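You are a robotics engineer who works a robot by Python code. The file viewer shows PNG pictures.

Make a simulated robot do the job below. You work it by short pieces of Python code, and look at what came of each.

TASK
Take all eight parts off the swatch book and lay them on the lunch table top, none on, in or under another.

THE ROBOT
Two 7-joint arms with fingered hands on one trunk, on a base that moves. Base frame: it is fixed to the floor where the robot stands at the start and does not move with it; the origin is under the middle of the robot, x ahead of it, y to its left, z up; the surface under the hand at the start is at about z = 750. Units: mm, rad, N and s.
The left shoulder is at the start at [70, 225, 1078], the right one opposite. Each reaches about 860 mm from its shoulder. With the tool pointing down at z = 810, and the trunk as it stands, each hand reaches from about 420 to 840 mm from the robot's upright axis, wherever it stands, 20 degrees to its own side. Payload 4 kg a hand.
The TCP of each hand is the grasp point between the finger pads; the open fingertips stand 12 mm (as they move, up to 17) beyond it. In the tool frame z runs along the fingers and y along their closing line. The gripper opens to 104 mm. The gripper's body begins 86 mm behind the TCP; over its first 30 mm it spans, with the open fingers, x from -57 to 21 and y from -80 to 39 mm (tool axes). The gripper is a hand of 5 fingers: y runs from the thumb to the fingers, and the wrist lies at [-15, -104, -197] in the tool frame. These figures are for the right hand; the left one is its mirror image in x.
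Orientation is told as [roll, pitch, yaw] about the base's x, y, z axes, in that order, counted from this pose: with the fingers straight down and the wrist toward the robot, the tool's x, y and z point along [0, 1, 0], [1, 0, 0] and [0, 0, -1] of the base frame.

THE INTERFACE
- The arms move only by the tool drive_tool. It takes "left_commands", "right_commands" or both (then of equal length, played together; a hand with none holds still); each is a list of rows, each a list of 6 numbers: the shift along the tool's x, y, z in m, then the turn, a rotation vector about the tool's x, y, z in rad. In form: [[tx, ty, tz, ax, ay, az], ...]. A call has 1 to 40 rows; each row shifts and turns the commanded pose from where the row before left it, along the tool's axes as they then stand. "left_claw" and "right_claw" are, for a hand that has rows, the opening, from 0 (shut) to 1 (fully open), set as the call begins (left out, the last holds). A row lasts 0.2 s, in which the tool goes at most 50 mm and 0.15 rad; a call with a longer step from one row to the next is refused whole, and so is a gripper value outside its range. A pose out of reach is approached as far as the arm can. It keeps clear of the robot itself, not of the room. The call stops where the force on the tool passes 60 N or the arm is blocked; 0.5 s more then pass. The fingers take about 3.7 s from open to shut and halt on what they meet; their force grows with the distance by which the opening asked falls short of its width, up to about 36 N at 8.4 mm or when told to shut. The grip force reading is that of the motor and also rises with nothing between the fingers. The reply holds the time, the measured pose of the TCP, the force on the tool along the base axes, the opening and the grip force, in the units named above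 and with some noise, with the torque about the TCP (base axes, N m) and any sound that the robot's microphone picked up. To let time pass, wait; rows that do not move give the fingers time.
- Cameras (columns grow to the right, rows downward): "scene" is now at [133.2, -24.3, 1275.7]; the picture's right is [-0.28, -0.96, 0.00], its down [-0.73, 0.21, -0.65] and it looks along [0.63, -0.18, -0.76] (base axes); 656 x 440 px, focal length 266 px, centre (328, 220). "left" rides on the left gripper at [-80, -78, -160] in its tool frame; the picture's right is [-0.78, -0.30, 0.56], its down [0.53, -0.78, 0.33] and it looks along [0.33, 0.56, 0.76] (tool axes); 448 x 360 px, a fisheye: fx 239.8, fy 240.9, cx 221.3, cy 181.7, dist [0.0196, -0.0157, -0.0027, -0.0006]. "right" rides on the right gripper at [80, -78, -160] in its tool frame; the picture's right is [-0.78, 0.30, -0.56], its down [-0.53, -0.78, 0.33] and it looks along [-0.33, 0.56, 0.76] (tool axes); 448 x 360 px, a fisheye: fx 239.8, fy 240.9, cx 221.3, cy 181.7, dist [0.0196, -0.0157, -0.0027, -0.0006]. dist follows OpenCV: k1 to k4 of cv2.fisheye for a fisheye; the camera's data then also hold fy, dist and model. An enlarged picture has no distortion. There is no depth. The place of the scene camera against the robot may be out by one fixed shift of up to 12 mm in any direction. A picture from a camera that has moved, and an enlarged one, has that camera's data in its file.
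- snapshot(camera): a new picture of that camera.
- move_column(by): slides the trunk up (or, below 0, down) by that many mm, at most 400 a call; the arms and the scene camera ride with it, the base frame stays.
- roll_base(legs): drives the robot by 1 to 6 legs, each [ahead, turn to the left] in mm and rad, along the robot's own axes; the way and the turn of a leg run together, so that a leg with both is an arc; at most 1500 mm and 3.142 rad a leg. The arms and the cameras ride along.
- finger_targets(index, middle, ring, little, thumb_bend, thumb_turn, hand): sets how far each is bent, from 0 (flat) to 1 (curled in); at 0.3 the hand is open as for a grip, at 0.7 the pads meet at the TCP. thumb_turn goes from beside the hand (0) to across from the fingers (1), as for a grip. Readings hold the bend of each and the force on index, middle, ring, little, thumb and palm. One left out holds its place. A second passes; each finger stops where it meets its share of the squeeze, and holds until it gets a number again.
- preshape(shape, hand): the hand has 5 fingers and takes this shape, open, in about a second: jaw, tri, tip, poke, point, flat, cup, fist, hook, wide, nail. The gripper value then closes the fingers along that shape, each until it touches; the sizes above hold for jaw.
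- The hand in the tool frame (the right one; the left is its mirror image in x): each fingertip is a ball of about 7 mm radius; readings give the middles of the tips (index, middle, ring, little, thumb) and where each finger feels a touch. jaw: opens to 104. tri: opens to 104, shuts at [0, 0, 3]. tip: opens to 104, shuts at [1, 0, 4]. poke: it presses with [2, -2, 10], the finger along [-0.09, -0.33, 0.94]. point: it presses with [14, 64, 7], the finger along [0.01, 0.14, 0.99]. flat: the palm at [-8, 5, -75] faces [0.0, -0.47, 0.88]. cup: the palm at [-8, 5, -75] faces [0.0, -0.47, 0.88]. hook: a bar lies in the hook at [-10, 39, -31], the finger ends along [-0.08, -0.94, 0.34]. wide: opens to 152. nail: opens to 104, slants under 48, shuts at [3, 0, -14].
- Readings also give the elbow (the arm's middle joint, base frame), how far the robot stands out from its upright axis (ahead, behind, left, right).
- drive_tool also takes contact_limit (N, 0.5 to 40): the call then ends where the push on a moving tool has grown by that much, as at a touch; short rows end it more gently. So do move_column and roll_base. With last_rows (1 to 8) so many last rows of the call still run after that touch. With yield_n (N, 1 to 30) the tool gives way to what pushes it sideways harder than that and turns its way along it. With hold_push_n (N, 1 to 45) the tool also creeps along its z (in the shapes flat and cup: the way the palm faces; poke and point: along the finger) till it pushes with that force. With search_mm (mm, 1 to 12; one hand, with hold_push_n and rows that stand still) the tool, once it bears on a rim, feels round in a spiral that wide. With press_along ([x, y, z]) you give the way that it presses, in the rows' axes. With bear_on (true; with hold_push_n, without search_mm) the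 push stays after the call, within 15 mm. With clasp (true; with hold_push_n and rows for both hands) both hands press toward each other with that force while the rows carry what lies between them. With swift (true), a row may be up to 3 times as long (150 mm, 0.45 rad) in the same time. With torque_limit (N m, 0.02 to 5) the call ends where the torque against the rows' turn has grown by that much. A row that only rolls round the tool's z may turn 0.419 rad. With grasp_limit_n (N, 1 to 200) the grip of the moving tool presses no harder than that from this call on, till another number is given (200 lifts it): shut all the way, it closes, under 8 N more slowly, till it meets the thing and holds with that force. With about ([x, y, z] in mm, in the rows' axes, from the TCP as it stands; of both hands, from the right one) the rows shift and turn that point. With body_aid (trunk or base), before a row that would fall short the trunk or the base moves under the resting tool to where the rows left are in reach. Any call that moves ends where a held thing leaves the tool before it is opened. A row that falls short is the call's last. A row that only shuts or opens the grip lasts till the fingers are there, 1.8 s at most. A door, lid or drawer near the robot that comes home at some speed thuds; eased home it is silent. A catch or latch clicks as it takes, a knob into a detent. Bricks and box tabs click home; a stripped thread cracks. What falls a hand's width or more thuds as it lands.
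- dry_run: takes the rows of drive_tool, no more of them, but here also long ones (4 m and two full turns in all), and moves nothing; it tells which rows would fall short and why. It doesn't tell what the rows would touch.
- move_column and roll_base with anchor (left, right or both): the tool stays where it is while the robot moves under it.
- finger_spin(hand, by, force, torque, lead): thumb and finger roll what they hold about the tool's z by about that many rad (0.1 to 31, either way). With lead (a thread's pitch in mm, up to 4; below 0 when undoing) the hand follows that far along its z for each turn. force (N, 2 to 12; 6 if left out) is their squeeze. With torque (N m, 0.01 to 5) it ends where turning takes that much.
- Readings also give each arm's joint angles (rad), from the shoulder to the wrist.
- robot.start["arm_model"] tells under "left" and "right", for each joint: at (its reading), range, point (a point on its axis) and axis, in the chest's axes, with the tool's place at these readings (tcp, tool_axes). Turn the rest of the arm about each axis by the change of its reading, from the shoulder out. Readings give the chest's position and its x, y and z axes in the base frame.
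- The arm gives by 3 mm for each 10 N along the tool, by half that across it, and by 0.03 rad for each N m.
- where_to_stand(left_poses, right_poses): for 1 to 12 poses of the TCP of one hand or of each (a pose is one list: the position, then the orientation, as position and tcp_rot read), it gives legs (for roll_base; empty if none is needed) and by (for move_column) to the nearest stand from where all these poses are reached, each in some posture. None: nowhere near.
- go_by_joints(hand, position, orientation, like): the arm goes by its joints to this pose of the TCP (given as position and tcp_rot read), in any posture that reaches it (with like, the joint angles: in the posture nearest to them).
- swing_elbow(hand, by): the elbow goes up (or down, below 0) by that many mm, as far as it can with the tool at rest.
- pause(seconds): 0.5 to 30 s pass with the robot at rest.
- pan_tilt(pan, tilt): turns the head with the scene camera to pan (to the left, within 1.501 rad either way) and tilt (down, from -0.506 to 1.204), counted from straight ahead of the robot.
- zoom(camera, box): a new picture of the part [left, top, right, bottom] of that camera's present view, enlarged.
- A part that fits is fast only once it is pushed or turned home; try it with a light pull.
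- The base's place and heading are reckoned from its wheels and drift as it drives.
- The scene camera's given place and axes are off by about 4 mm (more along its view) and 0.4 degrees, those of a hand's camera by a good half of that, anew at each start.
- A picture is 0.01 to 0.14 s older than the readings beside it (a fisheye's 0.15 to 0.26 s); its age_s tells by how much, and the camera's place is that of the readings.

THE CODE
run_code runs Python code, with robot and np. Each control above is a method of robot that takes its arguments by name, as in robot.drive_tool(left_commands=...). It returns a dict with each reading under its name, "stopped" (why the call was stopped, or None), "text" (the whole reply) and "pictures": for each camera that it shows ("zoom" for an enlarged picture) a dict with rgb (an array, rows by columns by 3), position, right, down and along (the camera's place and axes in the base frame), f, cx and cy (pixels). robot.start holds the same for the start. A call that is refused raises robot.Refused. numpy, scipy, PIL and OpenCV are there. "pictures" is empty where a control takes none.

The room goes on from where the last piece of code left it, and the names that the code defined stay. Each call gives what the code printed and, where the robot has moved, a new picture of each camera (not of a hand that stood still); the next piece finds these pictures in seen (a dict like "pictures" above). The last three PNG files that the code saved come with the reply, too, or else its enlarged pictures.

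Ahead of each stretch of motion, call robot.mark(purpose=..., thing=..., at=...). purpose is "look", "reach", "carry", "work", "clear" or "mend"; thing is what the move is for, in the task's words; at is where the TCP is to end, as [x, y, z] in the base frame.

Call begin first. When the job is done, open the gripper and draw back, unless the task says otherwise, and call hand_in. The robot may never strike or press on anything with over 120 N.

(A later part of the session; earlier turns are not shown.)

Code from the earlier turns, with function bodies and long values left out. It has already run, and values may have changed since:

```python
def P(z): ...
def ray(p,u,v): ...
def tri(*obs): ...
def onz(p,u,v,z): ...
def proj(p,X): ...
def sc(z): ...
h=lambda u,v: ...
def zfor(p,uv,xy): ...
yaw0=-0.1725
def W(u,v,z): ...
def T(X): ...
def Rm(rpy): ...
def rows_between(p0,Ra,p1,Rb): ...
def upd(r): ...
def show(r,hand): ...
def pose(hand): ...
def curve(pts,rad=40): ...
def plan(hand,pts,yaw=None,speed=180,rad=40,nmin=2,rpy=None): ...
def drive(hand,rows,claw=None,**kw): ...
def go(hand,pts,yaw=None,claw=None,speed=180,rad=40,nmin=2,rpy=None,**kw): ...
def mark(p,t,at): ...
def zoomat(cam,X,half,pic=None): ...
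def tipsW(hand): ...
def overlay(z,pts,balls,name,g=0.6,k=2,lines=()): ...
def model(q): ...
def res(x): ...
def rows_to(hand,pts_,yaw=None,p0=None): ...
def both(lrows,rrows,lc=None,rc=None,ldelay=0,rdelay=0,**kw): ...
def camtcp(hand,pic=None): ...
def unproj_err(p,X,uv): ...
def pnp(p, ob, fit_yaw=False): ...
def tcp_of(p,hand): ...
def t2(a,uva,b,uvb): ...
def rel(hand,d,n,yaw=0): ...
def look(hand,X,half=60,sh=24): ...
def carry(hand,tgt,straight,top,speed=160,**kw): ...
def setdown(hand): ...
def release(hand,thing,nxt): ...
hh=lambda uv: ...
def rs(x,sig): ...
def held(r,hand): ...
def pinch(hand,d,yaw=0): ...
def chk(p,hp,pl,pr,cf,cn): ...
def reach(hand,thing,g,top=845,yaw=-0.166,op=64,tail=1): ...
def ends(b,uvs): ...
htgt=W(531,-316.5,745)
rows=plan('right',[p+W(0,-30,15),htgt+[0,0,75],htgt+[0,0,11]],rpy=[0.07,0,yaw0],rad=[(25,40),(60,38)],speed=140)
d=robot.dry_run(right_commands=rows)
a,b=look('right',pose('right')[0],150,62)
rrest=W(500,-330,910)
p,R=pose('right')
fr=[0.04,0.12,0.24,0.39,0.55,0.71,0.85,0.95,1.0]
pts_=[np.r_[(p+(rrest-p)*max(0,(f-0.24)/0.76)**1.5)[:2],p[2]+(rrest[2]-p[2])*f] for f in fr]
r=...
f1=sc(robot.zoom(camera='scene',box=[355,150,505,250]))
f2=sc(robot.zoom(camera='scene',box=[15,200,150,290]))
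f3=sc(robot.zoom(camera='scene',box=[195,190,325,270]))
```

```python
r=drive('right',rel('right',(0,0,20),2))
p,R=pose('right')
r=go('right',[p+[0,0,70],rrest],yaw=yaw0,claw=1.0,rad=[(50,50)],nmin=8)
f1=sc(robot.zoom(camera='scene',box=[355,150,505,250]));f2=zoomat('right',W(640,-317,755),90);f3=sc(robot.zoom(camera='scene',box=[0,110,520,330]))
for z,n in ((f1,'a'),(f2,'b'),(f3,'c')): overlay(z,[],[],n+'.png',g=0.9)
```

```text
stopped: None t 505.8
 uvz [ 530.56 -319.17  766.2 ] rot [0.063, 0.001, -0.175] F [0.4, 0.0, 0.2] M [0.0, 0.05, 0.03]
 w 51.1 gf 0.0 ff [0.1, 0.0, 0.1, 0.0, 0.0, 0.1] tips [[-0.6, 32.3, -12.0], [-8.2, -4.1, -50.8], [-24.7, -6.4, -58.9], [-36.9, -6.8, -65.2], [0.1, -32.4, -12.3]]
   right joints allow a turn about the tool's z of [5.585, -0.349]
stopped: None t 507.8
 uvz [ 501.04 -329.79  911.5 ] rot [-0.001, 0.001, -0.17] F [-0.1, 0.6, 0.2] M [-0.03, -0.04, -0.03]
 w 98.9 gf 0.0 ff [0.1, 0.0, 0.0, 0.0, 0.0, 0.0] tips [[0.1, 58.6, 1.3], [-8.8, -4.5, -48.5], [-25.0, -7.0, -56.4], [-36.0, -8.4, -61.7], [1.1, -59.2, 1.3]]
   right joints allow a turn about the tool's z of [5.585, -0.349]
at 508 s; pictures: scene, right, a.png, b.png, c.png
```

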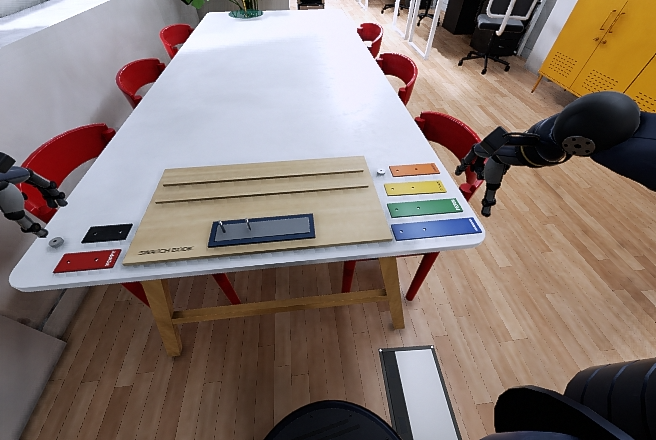

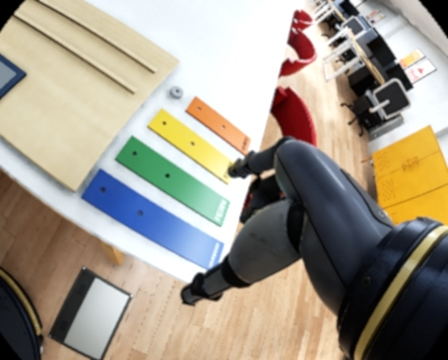

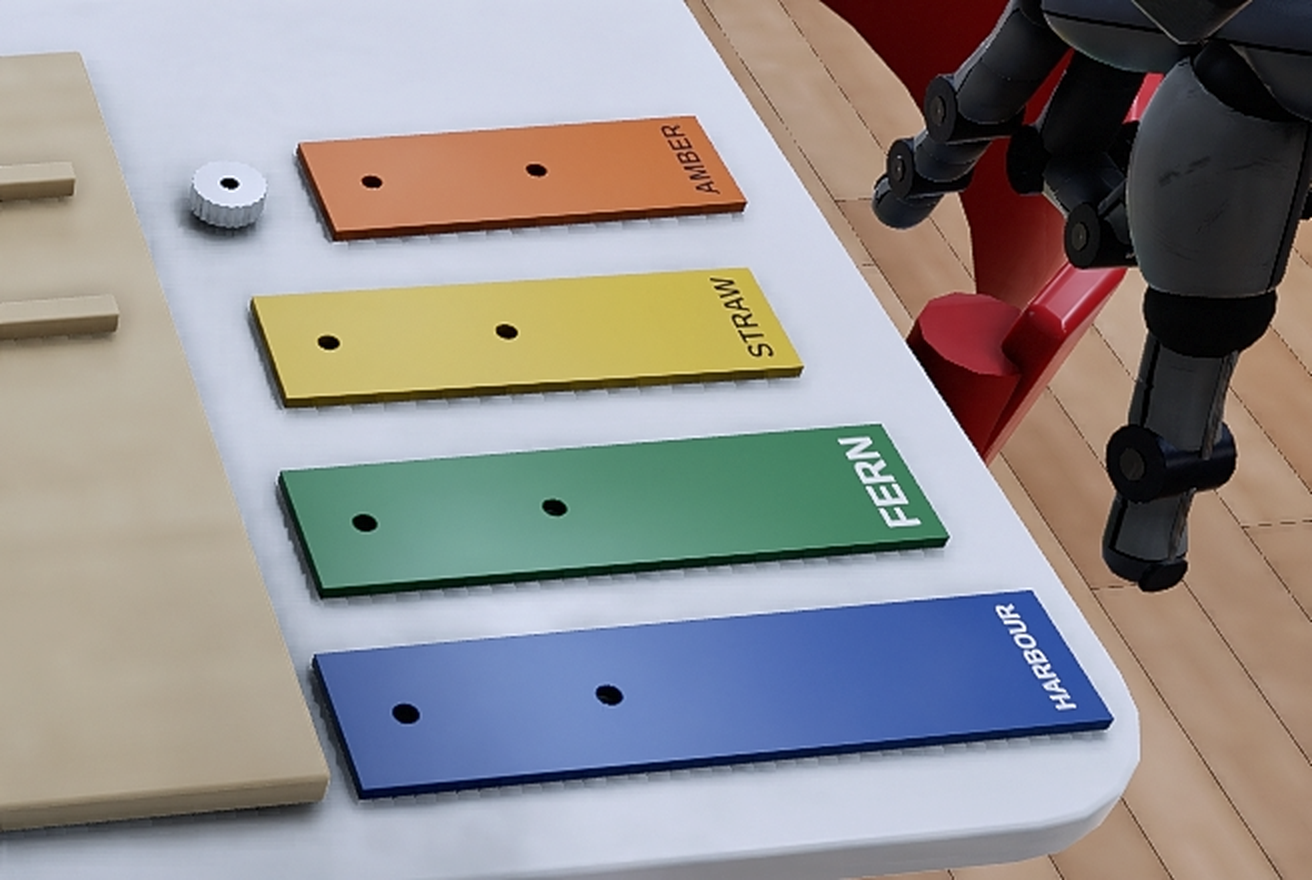

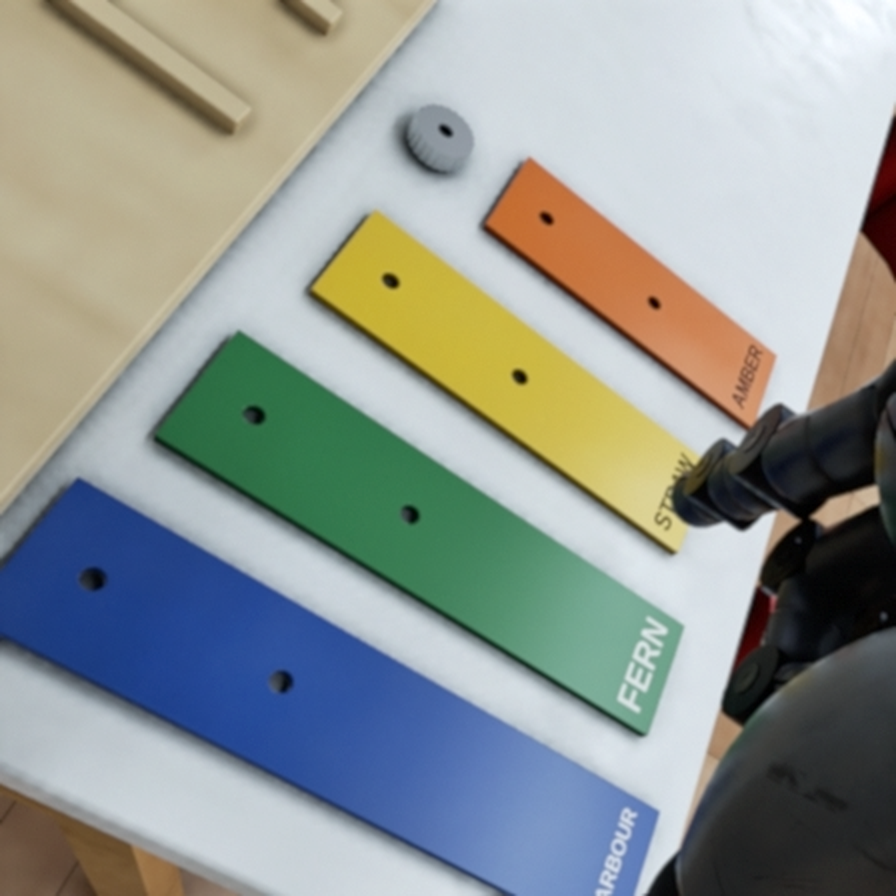

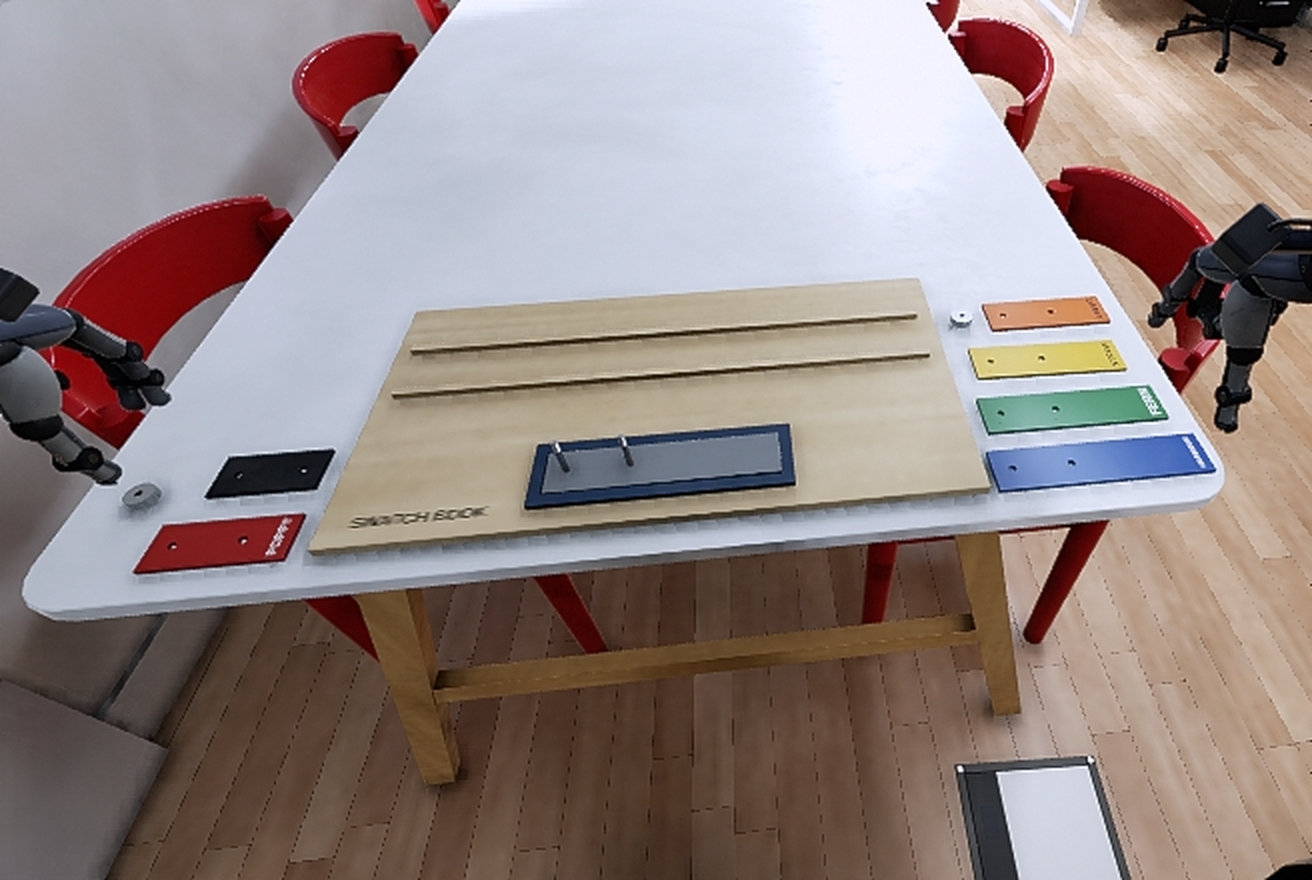

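Request:
hand_in()

```text
Handed in.
```

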